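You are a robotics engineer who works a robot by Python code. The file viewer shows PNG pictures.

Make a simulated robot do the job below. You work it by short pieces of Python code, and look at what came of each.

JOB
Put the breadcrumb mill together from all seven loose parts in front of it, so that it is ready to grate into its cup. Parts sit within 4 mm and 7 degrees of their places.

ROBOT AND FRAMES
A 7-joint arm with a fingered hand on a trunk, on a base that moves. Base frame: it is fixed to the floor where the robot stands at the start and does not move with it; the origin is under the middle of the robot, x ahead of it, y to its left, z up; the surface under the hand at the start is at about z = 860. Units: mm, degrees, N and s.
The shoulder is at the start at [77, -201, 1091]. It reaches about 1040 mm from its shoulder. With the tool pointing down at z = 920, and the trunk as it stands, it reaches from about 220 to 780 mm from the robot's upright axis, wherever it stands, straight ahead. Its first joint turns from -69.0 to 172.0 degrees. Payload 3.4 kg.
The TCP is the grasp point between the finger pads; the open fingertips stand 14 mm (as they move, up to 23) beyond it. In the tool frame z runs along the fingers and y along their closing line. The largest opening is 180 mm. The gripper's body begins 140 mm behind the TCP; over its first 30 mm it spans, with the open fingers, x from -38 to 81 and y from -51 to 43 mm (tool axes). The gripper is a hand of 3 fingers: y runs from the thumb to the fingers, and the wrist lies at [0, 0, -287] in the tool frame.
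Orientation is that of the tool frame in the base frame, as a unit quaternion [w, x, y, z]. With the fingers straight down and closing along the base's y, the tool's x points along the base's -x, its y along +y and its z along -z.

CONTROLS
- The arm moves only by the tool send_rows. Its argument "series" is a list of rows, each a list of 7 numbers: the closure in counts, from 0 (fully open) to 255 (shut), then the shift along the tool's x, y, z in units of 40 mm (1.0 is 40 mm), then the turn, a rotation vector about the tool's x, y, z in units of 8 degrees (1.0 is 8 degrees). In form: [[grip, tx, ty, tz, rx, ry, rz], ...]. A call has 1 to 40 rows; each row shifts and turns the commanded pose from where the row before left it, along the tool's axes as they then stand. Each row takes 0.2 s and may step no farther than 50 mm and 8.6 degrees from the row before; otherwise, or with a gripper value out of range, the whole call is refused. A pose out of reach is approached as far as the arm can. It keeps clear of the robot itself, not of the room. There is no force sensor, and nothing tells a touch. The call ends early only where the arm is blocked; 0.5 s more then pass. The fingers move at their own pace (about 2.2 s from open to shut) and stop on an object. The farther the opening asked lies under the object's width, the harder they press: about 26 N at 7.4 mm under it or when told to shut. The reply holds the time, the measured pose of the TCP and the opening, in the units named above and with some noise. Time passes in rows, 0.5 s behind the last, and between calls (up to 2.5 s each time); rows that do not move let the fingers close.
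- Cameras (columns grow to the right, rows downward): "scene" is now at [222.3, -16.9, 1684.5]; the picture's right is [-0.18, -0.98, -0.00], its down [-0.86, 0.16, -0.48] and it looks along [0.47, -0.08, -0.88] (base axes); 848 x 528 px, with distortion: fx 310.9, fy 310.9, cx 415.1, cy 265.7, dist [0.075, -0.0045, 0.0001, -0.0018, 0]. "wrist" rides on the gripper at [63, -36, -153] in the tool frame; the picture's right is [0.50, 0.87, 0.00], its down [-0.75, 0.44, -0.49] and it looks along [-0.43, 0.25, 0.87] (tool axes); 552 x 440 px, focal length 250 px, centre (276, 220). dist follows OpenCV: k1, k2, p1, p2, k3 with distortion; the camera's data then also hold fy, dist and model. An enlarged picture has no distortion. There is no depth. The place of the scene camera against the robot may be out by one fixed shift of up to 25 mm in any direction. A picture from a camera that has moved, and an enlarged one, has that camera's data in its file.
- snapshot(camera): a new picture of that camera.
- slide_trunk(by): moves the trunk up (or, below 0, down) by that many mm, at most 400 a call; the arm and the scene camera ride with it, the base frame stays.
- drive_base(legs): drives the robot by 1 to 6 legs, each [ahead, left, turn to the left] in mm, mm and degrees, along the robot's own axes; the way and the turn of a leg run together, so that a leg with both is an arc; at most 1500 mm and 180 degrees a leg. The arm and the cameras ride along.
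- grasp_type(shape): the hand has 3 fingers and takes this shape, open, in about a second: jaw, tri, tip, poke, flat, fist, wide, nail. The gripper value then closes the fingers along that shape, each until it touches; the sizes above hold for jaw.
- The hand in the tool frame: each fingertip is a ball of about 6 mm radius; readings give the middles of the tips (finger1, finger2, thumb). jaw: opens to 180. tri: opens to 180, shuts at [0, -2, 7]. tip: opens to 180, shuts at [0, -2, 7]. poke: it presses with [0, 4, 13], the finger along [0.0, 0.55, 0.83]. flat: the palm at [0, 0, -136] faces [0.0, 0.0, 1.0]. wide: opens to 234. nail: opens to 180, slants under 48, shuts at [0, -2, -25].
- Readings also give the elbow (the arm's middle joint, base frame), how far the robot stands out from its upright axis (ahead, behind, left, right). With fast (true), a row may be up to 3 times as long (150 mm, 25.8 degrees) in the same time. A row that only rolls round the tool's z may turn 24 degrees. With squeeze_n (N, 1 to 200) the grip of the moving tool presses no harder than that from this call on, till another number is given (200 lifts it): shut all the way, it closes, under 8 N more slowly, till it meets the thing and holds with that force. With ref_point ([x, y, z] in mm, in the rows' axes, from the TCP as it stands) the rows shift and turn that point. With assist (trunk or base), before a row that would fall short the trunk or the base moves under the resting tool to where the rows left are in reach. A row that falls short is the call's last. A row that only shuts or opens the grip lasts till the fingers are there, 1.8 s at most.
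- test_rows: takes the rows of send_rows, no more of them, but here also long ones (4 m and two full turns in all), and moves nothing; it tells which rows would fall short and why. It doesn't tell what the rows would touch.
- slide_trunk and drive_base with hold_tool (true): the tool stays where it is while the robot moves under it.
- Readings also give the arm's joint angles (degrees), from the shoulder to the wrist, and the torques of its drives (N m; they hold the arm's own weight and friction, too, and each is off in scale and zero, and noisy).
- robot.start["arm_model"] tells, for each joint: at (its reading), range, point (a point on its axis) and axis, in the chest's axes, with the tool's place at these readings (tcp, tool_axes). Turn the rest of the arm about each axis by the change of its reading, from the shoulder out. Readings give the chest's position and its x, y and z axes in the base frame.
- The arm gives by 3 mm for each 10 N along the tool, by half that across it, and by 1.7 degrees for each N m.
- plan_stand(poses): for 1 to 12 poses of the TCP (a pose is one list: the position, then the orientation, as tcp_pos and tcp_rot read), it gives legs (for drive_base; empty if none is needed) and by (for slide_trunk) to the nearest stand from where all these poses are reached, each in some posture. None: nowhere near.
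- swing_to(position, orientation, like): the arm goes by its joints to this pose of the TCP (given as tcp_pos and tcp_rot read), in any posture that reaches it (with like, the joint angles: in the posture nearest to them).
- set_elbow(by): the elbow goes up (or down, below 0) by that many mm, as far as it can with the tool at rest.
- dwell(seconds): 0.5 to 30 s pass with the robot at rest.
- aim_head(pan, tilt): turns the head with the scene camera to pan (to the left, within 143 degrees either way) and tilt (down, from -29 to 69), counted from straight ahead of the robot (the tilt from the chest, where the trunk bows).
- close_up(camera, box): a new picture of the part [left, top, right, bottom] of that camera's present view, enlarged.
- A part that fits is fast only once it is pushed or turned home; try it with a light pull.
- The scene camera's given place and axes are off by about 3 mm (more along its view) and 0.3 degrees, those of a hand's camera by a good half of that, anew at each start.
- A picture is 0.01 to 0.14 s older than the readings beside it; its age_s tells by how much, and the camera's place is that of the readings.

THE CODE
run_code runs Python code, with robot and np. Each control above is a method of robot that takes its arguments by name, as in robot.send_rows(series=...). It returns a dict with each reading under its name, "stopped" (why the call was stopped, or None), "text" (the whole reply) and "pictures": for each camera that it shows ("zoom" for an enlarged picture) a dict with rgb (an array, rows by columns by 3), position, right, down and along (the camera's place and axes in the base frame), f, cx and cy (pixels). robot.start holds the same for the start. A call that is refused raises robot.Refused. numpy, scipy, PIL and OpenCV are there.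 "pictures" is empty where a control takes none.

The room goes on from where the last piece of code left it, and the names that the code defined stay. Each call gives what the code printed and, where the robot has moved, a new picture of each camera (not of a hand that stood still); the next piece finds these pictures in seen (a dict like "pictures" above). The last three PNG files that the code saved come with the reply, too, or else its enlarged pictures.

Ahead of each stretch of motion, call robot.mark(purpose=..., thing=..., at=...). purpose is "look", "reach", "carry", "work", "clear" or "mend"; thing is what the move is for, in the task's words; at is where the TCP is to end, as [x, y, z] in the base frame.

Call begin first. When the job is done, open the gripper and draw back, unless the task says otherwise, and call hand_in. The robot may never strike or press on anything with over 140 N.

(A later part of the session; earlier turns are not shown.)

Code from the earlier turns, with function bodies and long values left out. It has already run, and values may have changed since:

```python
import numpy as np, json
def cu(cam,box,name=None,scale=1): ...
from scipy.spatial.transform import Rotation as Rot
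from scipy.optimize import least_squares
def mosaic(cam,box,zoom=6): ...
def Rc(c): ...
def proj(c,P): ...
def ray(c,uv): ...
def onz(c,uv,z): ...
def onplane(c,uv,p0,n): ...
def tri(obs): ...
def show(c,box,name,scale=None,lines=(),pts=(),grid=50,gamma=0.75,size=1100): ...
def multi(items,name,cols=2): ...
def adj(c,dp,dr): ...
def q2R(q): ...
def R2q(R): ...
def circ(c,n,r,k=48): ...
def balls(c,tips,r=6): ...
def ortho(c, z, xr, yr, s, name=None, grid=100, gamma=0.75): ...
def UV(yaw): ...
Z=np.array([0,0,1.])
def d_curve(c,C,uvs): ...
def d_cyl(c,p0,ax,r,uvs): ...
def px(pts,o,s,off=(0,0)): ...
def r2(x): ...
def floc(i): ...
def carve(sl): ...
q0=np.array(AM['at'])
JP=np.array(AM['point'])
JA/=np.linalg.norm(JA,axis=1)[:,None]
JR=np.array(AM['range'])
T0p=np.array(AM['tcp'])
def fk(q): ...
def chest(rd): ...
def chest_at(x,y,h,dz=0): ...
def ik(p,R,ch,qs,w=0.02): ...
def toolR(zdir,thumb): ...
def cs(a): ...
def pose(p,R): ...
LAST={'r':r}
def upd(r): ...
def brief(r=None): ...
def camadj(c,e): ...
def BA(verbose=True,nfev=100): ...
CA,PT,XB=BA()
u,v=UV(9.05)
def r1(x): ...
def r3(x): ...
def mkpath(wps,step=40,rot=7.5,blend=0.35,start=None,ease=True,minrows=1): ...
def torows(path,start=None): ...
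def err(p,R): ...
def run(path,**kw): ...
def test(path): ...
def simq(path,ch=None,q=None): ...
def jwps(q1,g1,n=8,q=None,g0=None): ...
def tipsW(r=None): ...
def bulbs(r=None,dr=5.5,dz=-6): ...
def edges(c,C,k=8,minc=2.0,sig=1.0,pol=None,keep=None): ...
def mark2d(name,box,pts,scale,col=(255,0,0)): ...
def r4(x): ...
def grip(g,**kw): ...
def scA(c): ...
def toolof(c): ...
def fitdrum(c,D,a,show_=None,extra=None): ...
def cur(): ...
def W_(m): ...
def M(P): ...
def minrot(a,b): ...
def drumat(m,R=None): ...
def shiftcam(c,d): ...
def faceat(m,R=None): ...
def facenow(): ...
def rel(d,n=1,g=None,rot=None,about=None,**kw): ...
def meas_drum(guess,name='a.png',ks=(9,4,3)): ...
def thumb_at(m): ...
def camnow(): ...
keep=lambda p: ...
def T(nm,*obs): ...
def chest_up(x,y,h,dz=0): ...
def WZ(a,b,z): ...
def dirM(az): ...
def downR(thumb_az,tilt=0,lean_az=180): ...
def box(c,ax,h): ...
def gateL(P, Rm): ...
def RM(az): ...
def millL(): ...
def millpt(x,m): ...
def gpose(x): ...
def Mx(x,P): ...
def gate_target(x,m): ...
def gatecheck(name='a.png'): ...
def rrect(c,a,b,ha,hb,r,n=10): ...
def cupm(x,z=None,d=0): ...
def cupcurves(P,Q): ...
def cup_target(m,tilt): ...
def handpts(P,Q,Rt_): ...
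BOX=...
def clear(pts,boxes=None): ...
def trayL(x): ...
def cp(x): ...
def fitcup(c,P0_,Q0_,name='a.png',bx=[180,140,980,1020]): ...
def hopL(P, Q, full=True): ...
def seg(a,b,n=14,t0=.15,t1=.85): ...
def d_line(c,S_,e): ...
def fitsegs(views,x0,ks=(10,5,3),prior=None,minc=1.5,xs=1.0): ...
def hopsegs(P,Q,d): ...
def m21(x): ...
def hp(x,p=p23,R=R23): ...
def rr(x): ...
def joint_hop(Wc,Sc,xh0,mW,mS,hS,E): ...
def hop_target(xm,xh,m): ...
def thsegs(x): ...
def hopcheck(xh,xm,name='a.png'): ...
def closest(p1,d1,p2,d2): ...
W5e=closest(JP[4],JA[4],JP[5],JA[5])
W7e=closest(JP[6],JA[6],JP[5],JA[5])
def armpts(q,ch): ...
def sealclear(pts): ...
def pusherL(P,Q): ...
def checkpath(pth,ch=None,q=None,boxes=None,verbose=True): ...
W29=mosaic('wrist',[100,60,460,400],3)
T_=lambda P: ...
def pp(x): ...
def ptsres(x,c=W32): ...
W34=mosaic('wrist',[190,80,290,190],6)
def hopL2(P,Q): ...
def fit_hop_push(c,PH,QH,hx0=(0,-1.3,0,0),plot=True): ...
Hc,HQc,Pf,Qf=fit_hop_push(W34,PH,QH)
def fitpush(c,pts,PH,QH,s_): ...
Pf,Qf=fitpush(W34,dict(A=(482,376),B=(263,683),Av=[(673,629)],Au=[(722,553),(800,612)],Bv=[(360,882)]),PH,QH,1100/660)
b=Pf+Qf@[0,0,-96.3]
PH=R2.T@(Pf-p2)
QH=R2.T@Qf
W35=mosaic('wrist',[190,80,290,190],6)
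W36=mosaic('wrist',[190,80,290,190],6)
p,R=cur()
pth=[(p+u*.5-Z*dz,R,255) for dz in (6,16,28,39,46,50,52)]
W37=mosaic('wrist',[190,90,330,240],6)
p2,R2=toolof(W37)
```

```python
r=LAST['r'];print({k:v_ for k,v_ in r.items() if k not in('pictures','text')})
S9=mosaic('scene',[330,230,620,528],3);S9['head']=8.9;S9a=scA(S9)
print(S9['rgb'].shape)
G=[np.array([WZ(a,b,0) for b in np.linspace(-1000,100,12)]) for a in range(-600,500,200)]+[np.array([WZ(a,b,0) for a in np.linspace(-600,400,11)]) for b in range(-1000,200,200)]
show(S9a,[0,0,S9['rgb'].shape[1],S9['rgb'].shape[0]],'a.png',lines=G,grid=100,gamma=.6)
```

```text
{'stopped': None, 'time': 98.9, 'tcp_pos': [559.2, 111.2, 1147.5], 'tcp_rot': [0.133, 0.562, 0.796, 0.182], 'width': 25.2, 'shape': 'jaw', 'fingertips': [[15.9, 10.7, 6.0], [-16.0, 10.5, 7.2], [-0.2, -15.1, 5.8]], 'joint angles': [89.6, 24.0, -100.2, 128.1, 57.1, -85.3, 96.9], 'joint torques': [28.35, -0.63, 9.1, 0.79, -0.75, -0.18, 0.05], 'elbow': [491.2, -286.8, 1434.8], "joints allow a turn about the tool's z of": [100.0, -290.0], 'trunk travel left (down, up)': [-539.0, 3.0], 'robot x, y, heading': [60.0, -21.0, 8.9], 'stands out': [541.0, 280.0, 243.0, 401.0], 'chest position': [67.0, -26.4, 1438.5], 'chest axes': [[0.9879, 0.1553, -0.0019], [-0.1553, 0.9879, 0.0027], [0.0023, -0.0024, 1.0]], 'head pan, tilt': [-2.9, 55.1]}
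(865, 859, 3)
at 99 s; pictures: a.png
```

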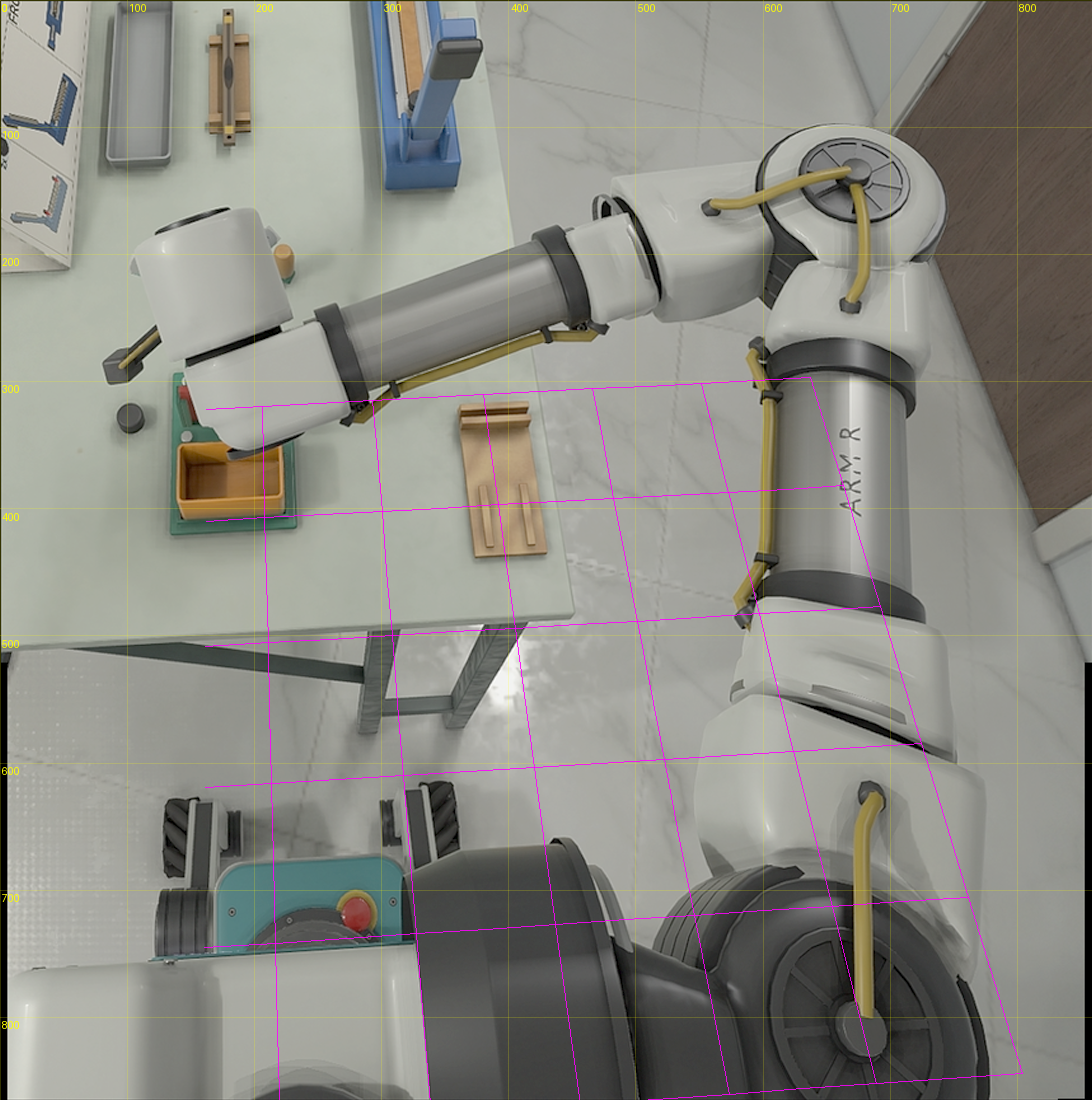

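```python
print(JR, JP.round(), BOX)
W38=robot.close_up(camera='wrist',box=[275,128,321,165])['pictures']['zoom']
print(W38['rgb'].shape,W38['f'])
show(W38,[0,0,W38['rgb'].shape[1],W38['rgb'].shape[0]],'a.png',grid=50,gamma=.6)
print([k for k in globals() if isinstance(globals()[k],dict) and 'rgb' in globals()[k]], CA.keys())
```

```text
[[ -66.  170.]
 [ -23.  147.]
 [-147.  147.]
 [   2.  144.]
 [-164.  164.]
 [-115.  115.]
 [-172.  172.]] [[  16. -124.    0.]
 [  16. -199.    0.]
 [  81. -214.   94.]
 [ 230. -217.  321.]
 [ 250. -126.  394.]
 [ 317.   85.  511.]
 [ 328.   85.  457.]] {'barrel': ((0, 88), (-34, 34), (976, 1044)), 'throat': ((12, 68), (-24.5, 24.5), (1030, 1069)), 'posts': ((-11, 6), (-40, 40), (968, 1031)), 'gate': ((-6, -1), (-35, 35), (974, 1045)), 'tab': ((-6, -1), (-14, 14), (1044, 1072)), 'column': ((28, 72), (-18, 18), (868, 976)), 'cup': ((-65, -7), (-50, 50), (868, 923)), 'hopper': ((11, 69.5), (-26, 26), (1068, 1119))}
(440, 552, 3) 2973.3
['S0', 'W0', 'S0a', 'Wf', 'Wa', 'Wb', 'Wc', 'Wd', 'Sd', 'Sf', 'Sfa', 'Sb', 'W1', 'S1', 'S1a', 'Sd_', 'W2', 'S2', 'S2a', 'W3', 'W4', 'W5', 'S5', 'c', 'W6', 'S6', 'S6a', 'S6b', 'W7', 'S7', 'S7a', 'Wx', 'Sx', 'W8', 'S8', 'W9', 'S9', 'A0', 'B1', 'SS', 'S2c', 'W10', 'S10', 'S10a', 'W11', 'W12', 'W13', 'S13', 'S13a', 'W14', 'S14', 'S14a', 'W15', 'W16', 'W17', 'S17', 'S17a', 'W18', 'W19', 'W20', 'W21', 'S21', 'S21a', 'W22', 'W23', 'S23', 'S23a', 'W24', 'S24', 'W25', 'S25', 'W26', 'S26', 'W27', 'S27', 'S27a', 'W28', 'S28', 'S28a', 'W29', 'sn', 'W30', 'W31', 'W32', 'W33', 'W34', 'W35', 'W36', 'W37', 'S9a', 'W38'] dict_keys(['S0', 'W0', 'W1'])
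at 99 s; pictures: a.png
```

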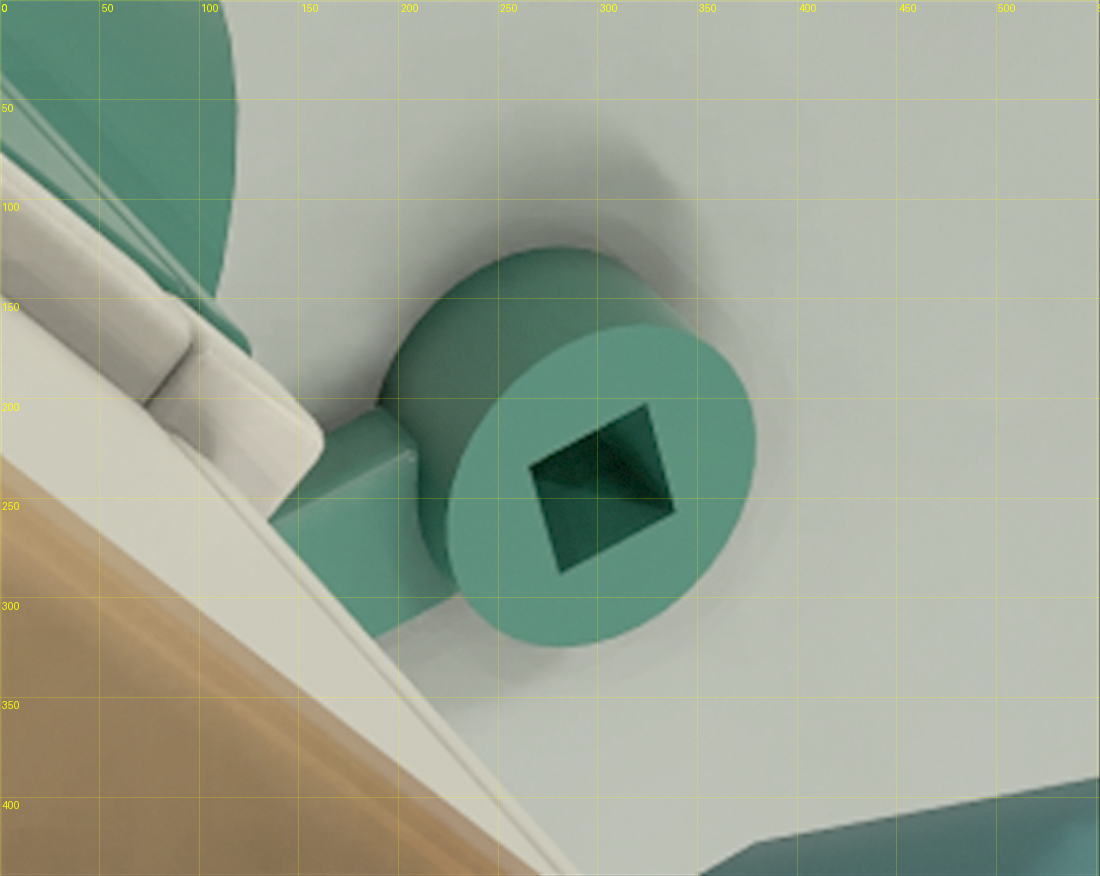

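```python
s_=1100/552
top=np.array([(640,324),(700,340),(740,378),(756,440),(745,500),(705,575),(640,628),(565,647),(500,630),(460,585),(446,525),(460,460),(500,398),(570,342)])/s_
bot=np.array([(378,400),(400,340),(440,292),(500,256),(560,246),(610,254)])/s_
cor=np.array([(529,467),(647,403),(676,511),(560,574)])/s_
ZT=859.5
def rr(x):
    C=WZ(x[0],x[1],ZT);return np.r_[d_curve(W38,circ(C+Z*x[2],Z,x[3],96),top),d_curve(W38,circ(C,Z,x[3],96),bot)]
s=least_squares(rr,[239,17,15,12.5]);print(s.x.round(2),s.fun.round(1));hub=s.x
C4=np.array([M(onz(W38,q,ZT+hub[2]))[:2] for q in cor]);print(C4.round(2),C4.mean(0));E4=np.roll(C4,-1,0)-C4;print(np.linalg.norm(E4,axis=1).round(2),np.degrees(np.arctan2(E4[:,1],E4[:,0])).round(1))
for zt in(865,866,867,868,869):
    a=[M(onz(W38,np.array(q)/s_,zt))[:2]-hub[:2] for q in[(270,521),(410,452),(375,637),(455,595)]]
    d=dirM(0);n=np.array([-np.sin(np.radians(63.3)),np.cos(np.radians(63.3))]);print(zt,[round(float(x@n),1) for x in a])
print([round(float((M(onz(W38,np.array(q)/s_,ZT))[:2]-hub[:2])@n),1) for q in[(325,430),(375,405)]])
```

```text
[241.45  17.44  15.24  14.  ] [ 0.4 -0.6 -0.1 -0.3 -0.9  0.7  1.1  0.2 -0.4 -0.6  0.5  0.5 -0.3  0.3 -1.6  0.5  0.9  0.3 -0.7  0.6]
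[[234.2   15.11]
 [239.28  24.8 ]
 [248.82  19.74]
 [243.75  10.05]] [241.51  17.42]
[10.94 10.8  10.94 10.8 ] [  62.3  -28.  -117.7  152.1]
865 [6.2, 5.4, -9.1, -9.3]
866 [6.9, 6.1, -8.3, -8.6]
867 [7.6, 6.8, -7.6, -7.8]
868 [8.3, 7.5, -6.8, -7.1]
869 [9.0, 8.2, -6.1, -6.3]
[7.5, 7.2]
at 99 s; pictures: none, as the robot has not moved
```

```python
BOX['pusher']=((13,67),(-23,23),(1119,1126));BOX['knob']=((25,55),(-15,15),(1126,1154))
BOX['strip']=((360,570),(-25,35),(859,910));BOX['tray']=((340,560),(95,185),(859,900));BOX['sealb']=((312,700),(-255,-185),(859,945));BOX['sign']=((230,560),(235,330),(859,1150))
def chM(uu,vv,h,dz=8):
    P=WZ(uu,vv,0);return chest_up(P[0],P[1],h+9.05,dz)
def ride(P,Q,a,b):
    """pose carried from stand a to stand b (u,v,h in the mill frame)"""
    Rz=Rot.from_euler('z',b[2]-a[2],degrees=True).as_matrix();return WZ(b[0],b[1],0)+Rz@(P-WZ(a[0],a[1],0)),Rz@Q
SA=(*M(np.array([60,-21,0.]))[:2],8.9-9.05);print(SA)
p,R=cur()
Pr=WZ(30,-25,1290);Rr=downR(140)
pth0=mkpath([(p-R[:,2]*22+Z*12,R,190),(Pr,Rr,190)],step=40,rot=7.8,blend=.4,start=(p,R))
qA=checkpath(pth0)
SB=(160,-520,90);chB=chM(*SB)
P1,R1=ride(Pr,Rr,SA,SB)
HUB=WZ(241.4,17.4,874.7);Rh=downR(182.2)
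print('--pick');p1=mkpath([(HUB+Z*120,Rh,185),(HUB,Rh,185)],step=60,rot=15,start=(P1,R1));q1=checkpath(p1,chB,qA)
Rcr=np.c_[dirM(62.2),dirM(152.2),Z]  # crank axes: x handle->hub, z up
Rcp=np.c_[Z,np.cross(u,Z),u]
Rp=Rcp@Rcr.T@Rh
print('--place');p2_=mkpath([(HUB+Z*90,Rh,225),(WZ(190,0,1010),Rp,225),(WZ(106,0,1010),Rp,225)],step=60,rot=15,start=(HUB,Rh));q2=checkpath(p2_,chB,q1)
```

```text
(np.float64(-477.3208026543158), np.float64(-53.349467315067336), -0.15000000000000036)
[  31.   -2. 1167.] [ 91.  24. -99. 129.  60. -86.  97.] 0.0 (3.5, 'knob') 244.2 (217, 32) (301, 9)
[  28.   -5. 1191.] [ 93.  24. -95. 127.  67. -89. 100.] 0.0 (22.9, 'knob') 267.6 (211, 41) (309, 9)
[  28.   -8. 1207.] [ 94.  23. -92. 125.  74. -91. 104.] 0.0 (37.4, 'knob') 283.3 (208, 41) (314, 9)
[  28.  -11. 1221.] [ 95.  22. -89. 122.  79. -93. 108.] 0.0 (51.7, 'knob') 298.2 (208, 41) (318, 9)
[  29.  -14. 1235.] [ 96.  22. -87. 119.  85. -95. 111.] 0.0 (66.0, 'knob') 312.8 (208, 41) (322, 9)
[  29.  -17. 1249.] [ 97.  21. -85. 115.  90. -96. 115.] 0.0 (80.7, 'knob') 327.8 (210, 41) (325, 8)
[  29.  -20. 1263.] [ 98.  21. -83. 112.  94. -98. 119.] 0.0 (95.6, 'knob') 342.9 (214, 41) (329, 8)
[  30.  -22. 1277.] [ 99.  21. -81. 108.  99. -99. 122.] 0.0 (110.7, 'knob') 357.7 (218, 41) (332, 8)
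[  30.  -24. 1286.] [  99.   21.  -81.  106.  101. -100.  125.] 0.0 (120.0, 'knob') 367.0 (222, 41) (335, 8)
[  30.  -25. 1290.] [ 100.   21.  -80.  105.  102. -100.  126.] 0.0 (123.7, 'knob') 371.3 (224, 41) (336, 8)
--pick
[ 142.  -10. 1260.] [ 98.  23. -82. 107. 100. -98. 130.] 0.0 (118.8, 'knob') 350.8 (176, 41) (247, 2)
[ 162.   -4. 1206.] [ 94.  26. -85. 109.  95. -95. 137.] 0.0 (93.6, 'knob') 303.0 (164, 32) (217, 14)
[ 182.    1. 1152.] [ 89.  29. -89. 111.  90. -91. 144.] 0.0 (80.9, 'knob') 257.6 (157, 32) (179, 18)
[ 203.    7. 1098.] [ 85.  31. -92. 110.  85. -87. 151.] 0.0 (76.7, 'hopper') 216.5 (153, 32) (141, 18)
[ 222.   12. 1043.] [ 80.  33. -94. 109.  79. -83. 156.] 0.0 (75.9, 'barrel') 180.9 (150, 32) (112, 18)
[237.  16. 988.] [ 76.  33. -97. 105.  75. -79. 160.] 0.0 (75.5, 'barrel') 151.6 (146, 78) (97, 18)
[241.  17. 930.] [ 71.  32. -99. 101.  70. -75. 161.] 0.0 (77.0, 'barrel') 126.1 (145, 78) (96, 18)
[241.  17. 892.] [  68.   30. -101.   97.   68.  -72.  160.] 0.0 (69.1, 'tray') 109.2 (144, 78) (93, 15)
[241.  17. 875.] [  67.   29. -101.   95.   67.  -70.  159.] 0.0 (67.2, 'tray') 103.1 (145, 78) (90, 14)
--place
[241.  17. 907.] [  69.   31. -100.   98.   69.  -73.  160.] 0.0 (87.2, 'tray') 115.2 (145, 78) (96, 15)
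[239.  17. 955.] [ 72.  36. -99. 108.  67. -73. 160.] 0.0 (87.4, 'barrel') 152.4 (125, 78) (74, 18)
[233.  15. 968.] [  70.   43. -100.  116.   55.  -64.  155.] 0.0 (93.1, 'barrel') 192.2 (90, 78) (40, 18)
[228.  13. 976.] [  66.   49. -100.  121.   43.  -53.  149.] 0.0 (99.4, 'barrel') 214.2 (73, 78) (28, 18)
[222.  11. 981.] [  61.   54. -100.  122.   32.  -39.  143.] 0.0 (101.9, 'strip') 182.2 (68, 78) (36, 18)
[217.   9. 986.] [ 55.  58. -99. 119.  22. -23. 136.] 0.0 (92.5, 'strip') 146.1 (80, 78) (54, 18)
[212.   7. 991.] [ 49.  59. -95. 112.  17.  -6. 128.] 0.0 (85.2, 'strip') 108.3 (92, 75) (73, 18)
[206.   5. 996.] [ 46.  58. -94. 104.  14.  12. 119.] 0.0 (82.5, 'strip') 72.4 (91, 79) (90, 18)
[ 199.    4. 1001.] [ 46.  54. -95.  93.  11.  31. 112.] 0.0 (85.6, 'strip') 46.8 (94, 79) (106, 18)
[ 189.    2. 1005.] [ 47.  48. -96.  80.   9.  48. 106.] 0.0 (56.6, 'strip') 49.8 (103, 79) (123, 18)
[ 161.    0. 1010.] [ 48.  39. -98.  67.   7.  63. 100.] 0.0 (30.0, 'strip') 8.1 (111, 79) (134, 18)
[ 123.   -0. 1010.] [ 48.  37. -97.  68.   7.  59. 100.] 0.0 (23.0, 'barrel') 8.1 (107, 79) (114, 18)
[ 106.   -0. 1010.] [ 47.  35. -97.  68.   7.  57. 100.] 0.0 (5.5, 'barrel') 8.2 (108, 79) (107, 18)
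at 99 s; pictures: none, as the robot has not moved
```

```python
print(JA.round(2),W5e,W7e,T0p,q0)
def swivel(P,Q,ch,q,j=2,vals=range(-130,-40,10)):
    for val in vals:
        def r(x):
            qq=np.insert(x,j,val);a,b,_=fk(qq);return np.r_[ch[0]+ch[1]@a-P,Rot.from_matrix(ch[1]@b@Q.T).as_rotvec()*300]
        s=least_squares(r,np.delete(q,j));qq=np.insert(s.x,j,val);ap=armpts(qq,ch)
        f=lambda a:np.r_[M(a[:3])[:2],a[2]].round()
        print(qq.round(),round(np.linalg.norm(s.fun),1),'elb',f(ap[8]),'w5',f(ap[18]),'w7',f(ap[19]),clear(ap),sealclear(ap))
swivel(WZ(106,0,1010),Rp,chB,q2)
c=S9a
show(c,[60,0,400,200],'a.png',grid=20,gamma=.6)
show(W29,[0,0,10,10],'_.png',size=10)
Wn=mosaic('wrist',[300,100,440,240],4);show(Wn,[0,0,560,560],'b.png',grid=50)
```

```text
[[-0.   -1.    0.  ]
 [ 0.82 -0.   -0.57]
 [ 0.57 -0.13  0.81]
 [-0.81 -0.25  0.53]
 [ 0.01  0.9   0.43]
 [ 0.98 -0.1   0.2 ]
 [ 0.2  -0.   -0.98]] [252.14  91.62 498.24] [316.9   84.71 511.2 ] [373.3  84.1 229.6] [ 144.82    7.4   -75.6    75.96  131.52 -115.1    -6.04]
[  66.   32. -130.   75.   39.   61.   81.] 0.0 elb [ 544. -196. 1280.] w5 [393. -62. 986.] w7 [ 393.    0. 1010.] (29.7, 'strip', 18) (99, 18)
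[  60.   34. -120.   73.   29.   59.   87.] 0.0 elb [ 554. -215. 1257.] w5 [393. -59. 980.] w7 [ 393.    0. 1010.] (23.2, 'strip', 18) (101, 18)
[  55.   35. -110.   71.   19.   57.   92.] 0.0 elb [ 559. -234. 1235.] w5 [393. -56. 975.] w7 [ 393.    0. 1010.] (16.6, 'strip', 18) (103, 18)
[  49.   35. -100.   69.   10.   57.   98.] 0.0 elb [ 559. -251. 1214.] w5 [393. -52. 969.] w7 [ 393.    0. 1010.] (10.0, 'strip', 18) (106, 18)
[ 44.  35. -90.  67.   0.  58. 104.] 0.0 elb [ 555. -268. 1194.] w5 [393. -48. 964.] w7 [ 393.    0. 1010.] (3.7, 'strip', 18) (109, 18)
[ 38.  33. -80.  65. -10.  59. 109.] 0.0 elb [ 547. -283. 1174.] w5 [393. -43. 960.] w7 [ 393.    0. 1010.] (-2.0, 'strip', 18) (110, 15)
[ 34.  31. -70.  63. -19.  61. 114.] 0.0 elb [ 536. -298. 1155.] w5 [393. -39. 956.] w7 [ 393.    0. 1010.] (-6.9, 'strip', 18) (106, 14)
[ 30.  29. -60.  61. -29.  64. 119.] 0.0 elb [ 522. -311. 1138.] w5 [393. -34. 953.] w7 [ 393.    0. 1010.] (-10.9, 'strip', 18) (100, 13)
[ 26.  25. -50.  59. -39.  68. 123.] 0.0 elb [ 504. -322. 1123.] w5 [393. -30. 951.] w7 [ 393.    0. 1010.] (-13.8, 'strip', 18) (92, 13)
at 99 s; pictures: a.png, _.png, b.png
```

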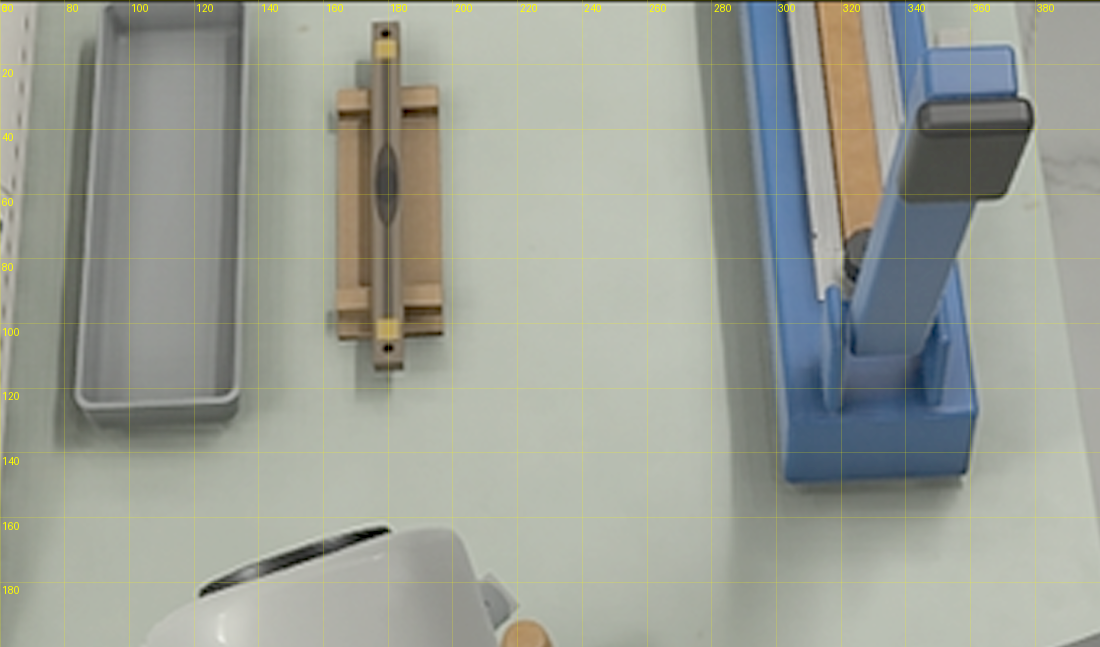

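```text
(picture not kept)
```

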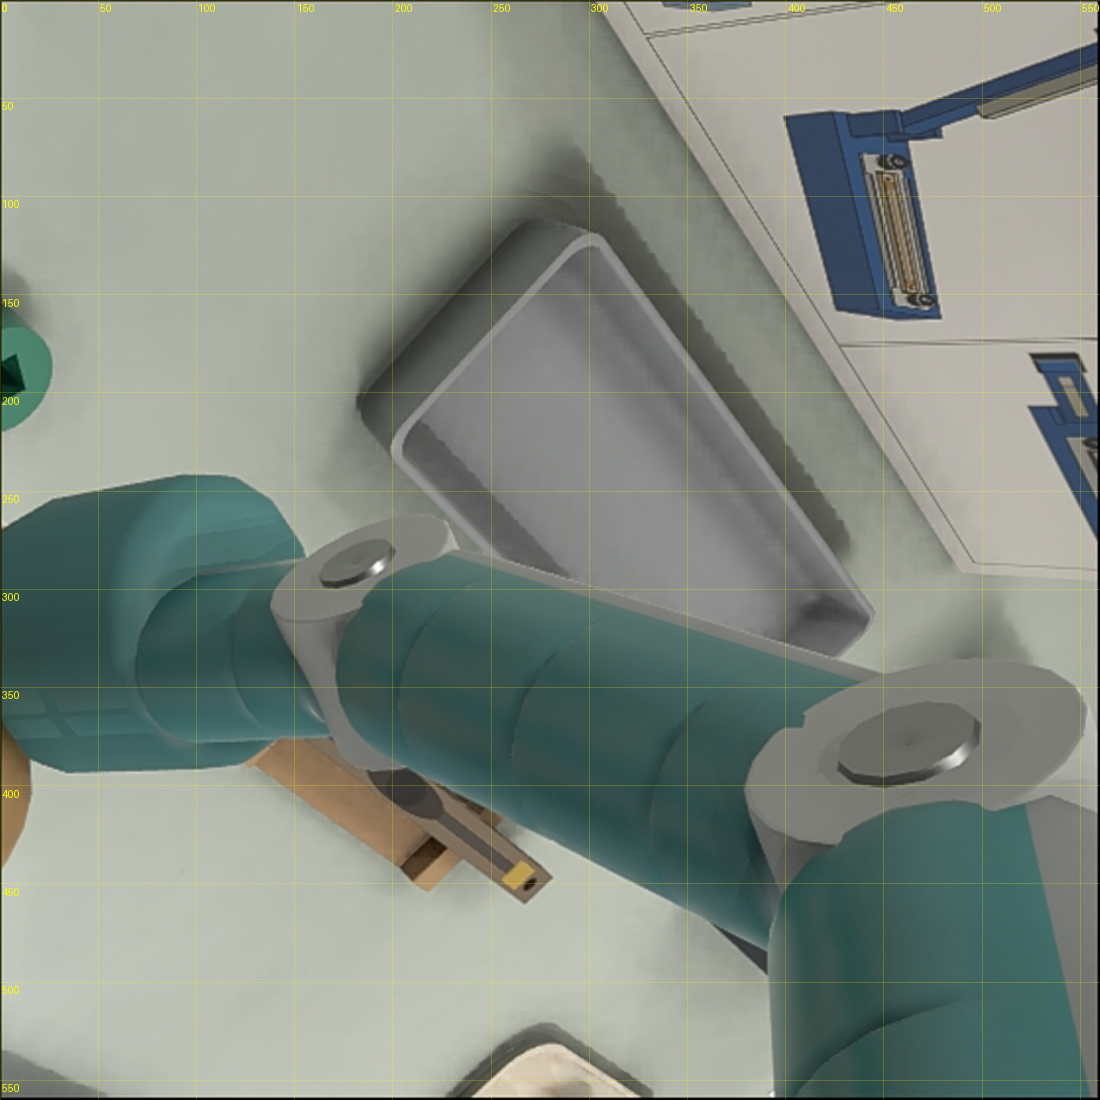

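```python
P_,e_=tri([(Wn,(270.3,450)),(S9a,(179,10.2))]);print('strip end',M(P_)[:2],P_[2],e_)
p,R=cur()
robot.mark(purpose='clear',thing='pusher',at=[float(a) for a in Pr])
p0=p-Z*1.3-u*.5
pth=[(p0,R,255),(p0,R,190)]+mkpath([(p0-R[:,2]*22+Z*14,R,190),(Pr,Rr,190)],step=40,rot=7.8,blend=.4,start=(p0,R))
pth=pth[:2]+[(a,b,190) for a,b,_ in pth[2:]]
r=run(pth)
S39=mosaic('scene',[340,270,440,380],6);S39['head']=8.9
show(scA(S39),[0,0,S39['rgb'].shape[1],S39['rgb'].shape[0]],'a.png',grid=0,lines=pusherL(WZ(40,0,1119.5+33.3),RM(0))[:4])
```

```text
strip end [575.34  -0.59] 877.141708371208 [0.89, 0.89]
12 rows; err pos(u,v,z) [-1.52 -1.93  0.12] rot(u,v,z) [-0.08  0.12  0.11]
t 103.6 tcp [556.7, 86.1, 1289.2] [0.001, 0.87, 0.494, -0.001] w 44.4 
 tips [[24.4, 14.4, 7.1], [-25.5, 14.4, 7.7], [0.2, -28.4, 7.6]] 
 q [99.9, 20.6, -79.6, 105.6, 102.8, -100.9, 126.8] tau [32.41, -0.15, 10.0, -2.38, -0.5, -0.01, -0.13] 
 elbow [488.4, -270.2, 1504.0] base [60.0, -21.0, 8.9] chest [68.5, -26.1, 1433.4] [-545.0, -3.0]
at 104 s; pictures: scene, wrist, a.png
```

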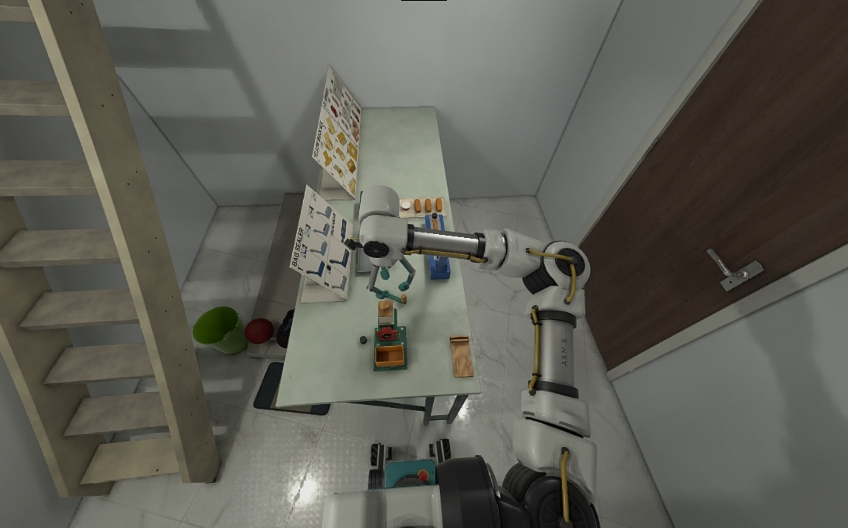

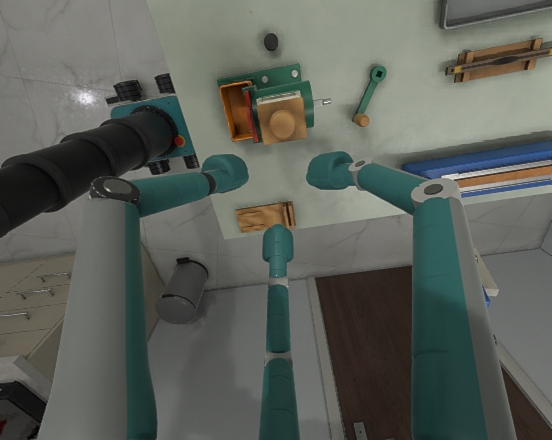

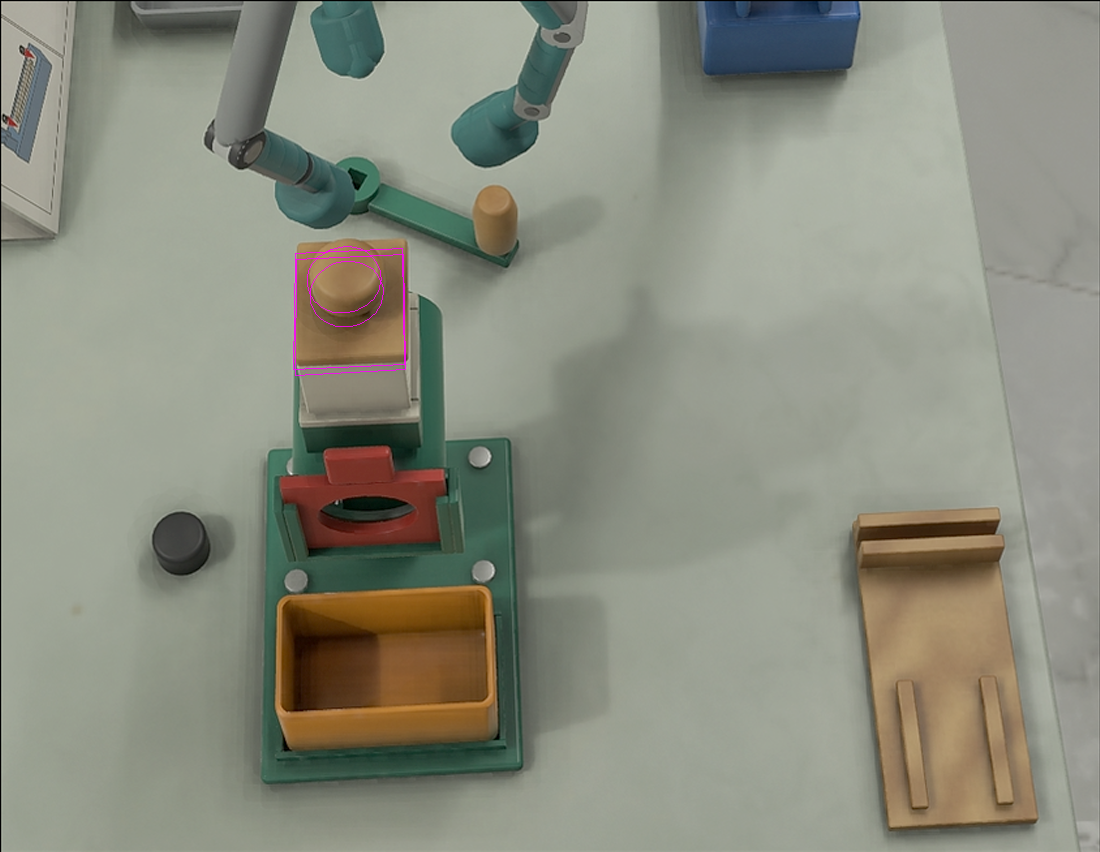

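```python
BOX['strip']=((360,590),(-30,35),(859,888))
W40=robot.close_up(camera='wrist',box=[298,84,344,121])['pictures']['zoom']
ax=lambda uu,dz=-.7,dv=0:WZ(uu,dv,1010.15+dz)
def shaftL(x=(0,0,0),sq=9.,rp=3.8,u0=91.5,u1=105,u2=119.5,ang=0):
    O=lambda uu:ax(uu+x[0],-.7+x[2],x[1]);Q=Rot.from_rotvec(u*np.radians(ang)).as_matrix()@RM(0)
    return box(O((u0+u1)/2),Q.T,[(u1-u0)/2,sq/2,sq/2])+[circ(O(u1),u,rp),circ(O(u2),u,rp),circ(ax(88+x[0],x[2],x[1]),u,34)]
show(W40,[0,0,552,440],'a.png',grid=50,gamma=.7)
show(W40,[0,0,552,440],'b.png',grid=0,gamma=.7,lines=shaftL())
W41=mosaic('wrist',[0,0,420,330],3)
show(W41,[0,0,W41['rgb'].shape[1],W41['rgb'].shape[0]],'c.png',grid=100,gamma=.6)
print(M(W40['position']))
```

```text
[ 41.24  44.6  432.85]
at 104 s; pictures: a.png, b.png, c.png
```

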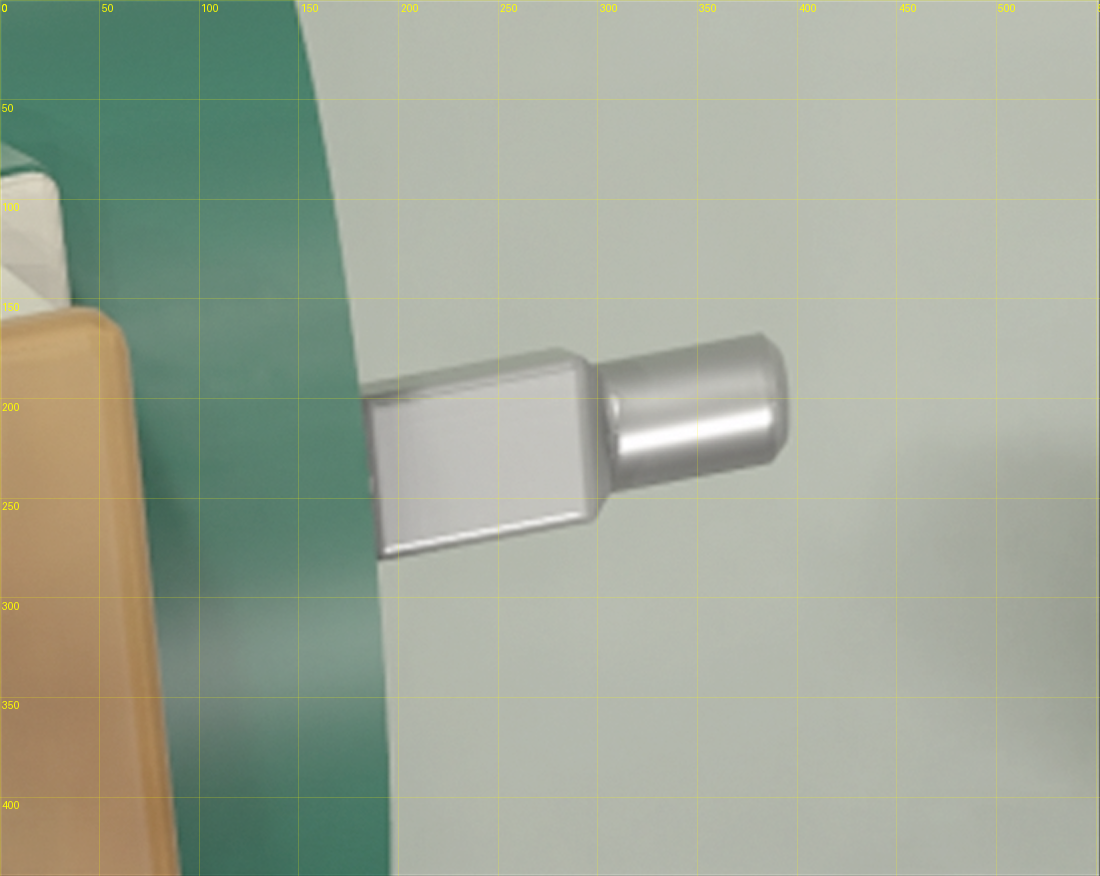

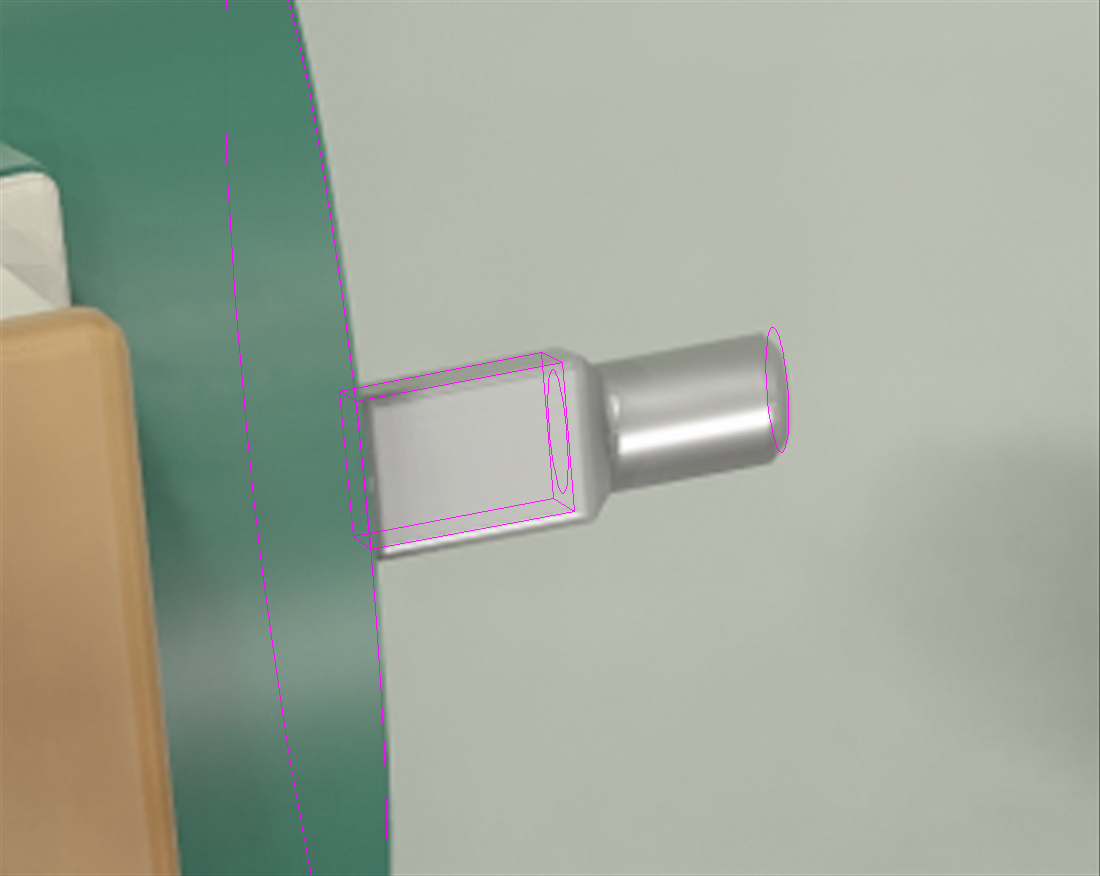

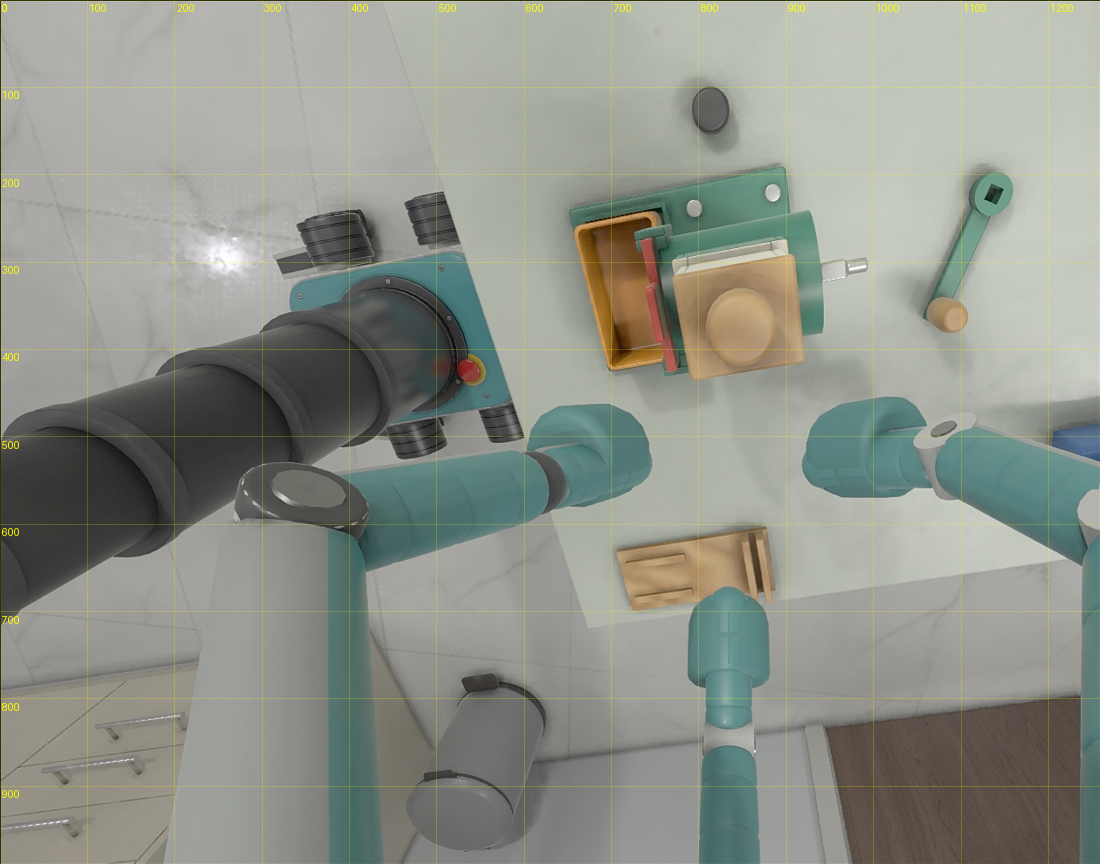

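```python
def legof(a,b):
    th=np.radians(b[2]-a[2]);h=np.radians(a[2]);d=np.array([[np.cos(h),np.sin(h)],[-np.sin(h),np.cos(h)]])@(np.array(b[:2])-a[:2])
    if abs(th)<1e-6:return np.r_[d,0]
    V=np.array([[np.sin(th),np.cos(th)-1],[1-np.cos(th),np.sin(th)]])/th;return np.r_[np.linalg.solve(V,d),b[2]-a[2]]
def along(a,leg,n=30):
    o=[];h=np.radians(a[2]);Rh=np.array([[np.cos(h),-np.sin(h)],[np.sin(h),np.cos(h)]])
    for t in np.linspace(1e-4,1,n):
        th=np.radians(leg[2])*t+1e-9;V=np.array([[np.sin(th),np.cos(th)-1],[1-np.cos(th),np.sin(th)]])/th
        o.append(np.r_[np.array(a[:2])+Rh@V@leg[:2]*t,a[2]+leg[2]*t])
    return np.array(o)
OBS=[(-131,-295,32),(-135,-145,32),(-805,-1094,160),(-1061,-729,30)]
def baseclear(S):
    h=np.radians(S[2]);Rh=np.array([[np.cos(h),np.sin(h)],[-np.sin(h),np.cos(h)]]);o=[]
    for a,b,r_ in OBS:
        d=np.abs(Rh@(np.array([a,b])-S[:2]))-[280,243];o.append(np.linalg.norm(np.maximum(d,0))+min(d.max(),0)-r_)
    o.append(np.linalg.norm(np.maximum([-170-S[0],-320-S[1]],0))-125);return o
best=[]
for a in range(-620,-380,20):
  for b in range(-760,-380,20):
    for h in(0,15,30,45):
        P1_=np.array([a,b,h],float);l1=legof(np.array(SA),P1_);l2=legof(P1_,np.array(SB,float))
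        c1=np.array([baseclear(s) for s in along(SA,l1,16)]);c2=np.array([baseclear(s) for s in along(P1_,l2,20)])
        m=min(c1[2:].min(),c2[:-2].min())
        if m>42:best.append((np.linalg.norm(l1[:2])+np.linalg.norm(l2[:2]),a,b,h,round(m),l1.round(),l2.round()))
best.sort(key=lambda t:t[0])
for b_ in best[:10]:print(b_)
print(baseclear(np.array(SA)),baseclear(np.array(SB,float)))
```

```text
[np.float64(34.95225472482264), np.float64(30.55956979948604), np.float64(639.7692112715017), np.float64(498.8267179032158), np.float64(182.3208026543158)] [np.float64(16.0), np.float64(76.30050784737807), np.float64(619.5639806969023), np.float64(948.0), np.float64(75.0)]
at 104 s; pictures: none, as the robot has not moved
```

```python
SB=(182,-520,90)
best=[]
for a in range(-620,-300,20):
  for b in range(-800,-380,20):
    for h in(0,15,30,45):
        P1_=np.array([a,b,h],float);l1=legof(np.array(SA),P1_);l2=legof(P1_,np.array(SB,float))
        c1=np.array([baseclear(s) for s in along(SA,l1,16)]);c2=np.array([baseclear(s) for s in along(P1_,l2,20)])
        m=min(c1[1:].min(),c2.min())
        if m>30:best.append((round(np.linalg.norm(l1[:2])+np.linalg.norm(l2[:2])),a,b,h,round(c1[1:].min()),round(c2.min()),l1.round(),l2.round()))
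best.sort(key=lambda t:t[0])
for b_ in best[:14]:print(b_)
# the legs again, from the scene picture
s_=1100/865
for q in[(360,732),(378,733),(443,727),(461,728),(165,800),(455,783),(185,798)]:
    print(q,M(onz(S9a,np.array(q)/s_,0 if q[1]<740 else 100))[:2].round())
```

```text
(360, 732) [-137. -138.]
(378, 733) [-140. -166.]
(443, 727) [-137. -267.]
(461, 728) [-140. -295.]
(165, 800) [-223.  149.]
(455, 783) [-225. -267.]
(185, 798) [-222.  121.]
at 104 s; pictures: none, as the robot has not moved
```

```python
OBS=[(-125,-281,21),(-124,-152,21),(-805,-1094,160),(-1061,-729,30)]
SB=(175,-520,90)
best=[]
for a in range(-620,-200,20):
  for b in range(-800,-380,20):
    for h in(0,10,20,30,45):
        P1_=np.array([a,b,h],float);l1=legof(np.array(SA),P1_);l2=legof(P1_,np.array(SB,float))
        c1=np.array([baseclear(s) for s in along(SA,l1,16)]);c2=np.array([baseclear(s) for s in along(P1_,l2,20)])
        m=min(c1.min(),c2.min())
        best.append((round(np.linalg.norm(l1[:2])+np.linalg.norm(l2[:2])),a,b,h,round(c1.min()),round(c2.min()),l1.round(),l2.round()))
for th in(20,30,34):
    print(th)
    for b_ in sorted([t for t in best if min(t[4:6])>=th],key=lambda t:t[0])[:6]:print(b_)
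print(baseclear(np.array(SA)),baseclear(np.array(SB,float)))
```

```text
20
(1219, -340, -680, 20, 21, 21, array([  27., -644.,   20.]), array([ 454., -352.,   70.]))
(1230, -400, -640, 10, 28, 22, array([  27., -592.,   10.]), array([ 501., -395.,   80.]))
(1246, -340, -700, 20, 24, 28, array([  24., -664.,   20.]), array([ 472., -339.,   70.]))
(1252, -280, -740, 30, 21, 28, array([  14., -723.,   30.]), array([ 438., -297.,   60.]))
(1255, -400, -660, 10, 30, 28, array([  25., -612.,   10.]), array([ 518., -381.,   80.]))
(1258, -460, -600, 0, 36, 24, array([  18., -547.,    0.]), array([ 562., -436.,   90.]))
30
(1280, -400, -680, 10, 32, 33, array([  23., -632.,   10.]), array([ 535., -367.,   80.]))
(1281, -460, -620, 0, 37, 30, array([  18., -567.,    0.]), array([ 577., -420.,   90.]))
(1305, -460, -640, 0, 37, 34, array([  18., -587.,    0.]), array([ 593., -404.,   90.]))
(1307, -400, -700, 10, 34, 35, array([  22., -652.,   10.]), array([ 551., -353.,   80.]))
(1316, -360, -740, 20, 37, 32, array([  -3., -700.,   20.]), array([ 519., -332.,   70.]))
(1324, -300, -780, 30, 34, 31, array([ -16., -757.,   30.]), array([ 485., -295.,   60.]))
34
(1305, -460, -640, 0, 37, 34, array([  18., -587.,    0.]), array([ 593., -404.,   90.]))
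(1307, -400, -700, 10, 34, 35, array([  22., -652.,   10.]), array([ 551., -353.,   80.]))
(1345, -360, -760, 20, 39, 34, array([  -6., -720.,   20.]), array([ 536., -320.,   70.]))
(1358, -340, -780, 20, 34, 36, array([  10., -743.,   20.]), array([ 541., -290.,   70.]))
(1373, -360, -780, 20, 41, 35, array([ -10., -740.,   20.]), array([ 554., -308.,   70.]))
(1387, -340, -800, 20, 35, 36, array([   7., -763.,   20.]), array([ 559., -278.,   70.]))
[np.float64(51.91558229073473), np.float64(52.57785803931375), np.float64(639.7692112715017), np.float64(498.8267179032158), np.float64(182.3208026543158)] [np.float64(36.0), np.float64(83.30723848324239), np.float64(633.4765276931638), np.float64(963.0), np.float64(75.0)]
at 104 s; pictures: none, as the robot has not moved
```

```python
P1_=np.array([-430,-690,10.]);l1=legof(np.array(SA),P1_);l2=legof(P1_,np.array(SB,float))
c1=np.array([baseclear(s) for s in along(SA,l1,16)]);c2=np.array([baseclear(s) for s in along(P1_,l2,20)]);print(l1,l2,c1.min(0),c2.min(0))
assert min(c1.min(),c2.min())>30
robot.mark(purpose='reach',thing='crank',at=[float(a) for a in HUB])
r=upd(robot.drive_base(legs=[[float(a) for a in l1]]));brief()
def standM(r=None):
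    x,y,h=(r or LAST['r'])['robot x, y, heading'];return np.r_[M(np.array([x,y,0.]))[:2],h-9.05]
print(standM())
S42=mosaic('scene',[200,150,620,528],2);S42['head']=LAST['r']['robot x, y, heading'][2]
def foot(S,z=0):
    h=np.radians(S[2]);return np.array([WZ(S[0]+a*np.cos(h)-b*np.sin(h),S[1]+a*np.sin(h)+b*np.cos(h),z) for a,b in((280,243),(280,-243),(-280,-243),(-280,243),(280,243))])
show(scA(S42),[0,0,S42['rgb'].shape[1],S42['rgb'].shape[0]],'a.png',grid=100,gamma=.6,lines=[foot(SB),circ(WZ(-125,-281,0),Z,21)])
```

```text
[  -7.52 -639.2    10.15] [ 563.81 -384.68   80.  ] [ 46.71  52.15  22.98 314.99 175.94] [ 29.81  83.31  23.02 318.23  75.  ]
Traceback (most recent call last):
  File "code117", line 3, in <module>
    assert min(c1.min(),c2.min())>30
           ^^^^^^^^^^^^^^^^^^^^^^^^^
AssertionError
at 104 s; pictures: none, as the robot has not moved
```

```python
s_=1100/W41['rgb'].shape[1]
for q in[(465,685),(497,678),(525,688),(545,715)]:print(M(onz(W41,np.array(q)/s_,10))[:2].round())
OBS[2]=(-805,-1094,160)
P1_=np.array([-395,-690,10.]);l1=legof(np.array(SA),P1_);l2=legof(P1_,np.array(SB,float))
c1=np.array([baseclear(s) for s in along(SA,l1,26)]);c2=np.array([baseclear(s) for s in along(P1_,l2,30)]);print(l1,l2,c1.min(0),c2.min(0))
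```

```text
[-868. -975.]
[-772. -966.]
[ -707. -1013.]
[ -682. -1117.]
[  27.4  -642.21   10.15] [ 539.38 -355.56   80.  ] [ 29.78  42.86  51.2  333.22 159.82] [ 34.6   83.31  51.25 352.7   75.  ]
at 104 s; pictures: none, as the robot has not moved
```

```python
OBS[2]=(-820,-1095,140)
P1_=np.array([-412,-690,10.]);l1=legof(np.array(SA),P1_);l2=legof(P1_,np.array(SB,float))
c1=np.array([baseclear(s) for s in along(SA,l1,26)]);c2=np.array([baseclear(s) for s in along(P1_,l2,30)]);print(l1,l2,c1.min(0),c2.min(0))
assert min(c1.min(),c2.min())>30
robot.mark(purpose='reach',thing='crank',at=[float(a) for a in HUB])
r=upd(robot.drive_base(legs=[[float(a) for a in l1]]));brief()
def standM(r=None):
    x,y,h=(r or LAST['r'])['robot x, y, heading'];return np.r_[M(np.array([x,y,0.]))[:2],h-9.05]
print(standM())
S42=mosaic('scene',[200,150,620,528],2);S42['head']=LAST['r']['robot x, y, heading'][2]
def foot(S,z=0):
    h=np.radians(S[2]);return np.array([WZ(S[0]+a*np.cos(h)-b*np.sin(h),S[1]+a*np.sin(h)+b*np.cos(h),z) for a,b in((280,243),(280,-243),(-280,-243),(-280,243),(280,243))])
show(scA(S42),[0,0,S42['rgb'].shape[1],S42['rgb'].shape[0]],'a.png',grid=100,gamma=.6,lines=[foot(SB),circ(WZ(-125,-281,0),Z,21)])
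```

```text
[  10.44 -640.75   10.15] [ 551.24 -369.7    80.  ] [ 39.45  48.83  70.09 324.47 167.85] [ 32.58  83.31  70.14 335.96  75.  ]
t 107.4 tcp [690.5, -438.8, 1286.4] [0.001, 0.824, 0.567, -0.002] w 44.4 
 tips [[24.4, 14.4, 7.1], [-25.5, 14.4, 7.7], [0.2, -28.4, 7.6]] 
 q [99.8, 20.0, -79.8, 105.3, 102.6, -100.8, 127.0] tau [31.84, -0.89, 10.09, -2.04, -0.53, 0.0, -0.29] 
 elbow [686.3, -799.4, 1503.2] base [222.4, -632.8, 18.9] chest [231.6, -637.7, 1434.5] [-541.0, 2.0]
[-413.18 -683.08    9.85]
at 107 s; pictures: scene, wrist, a.png
```

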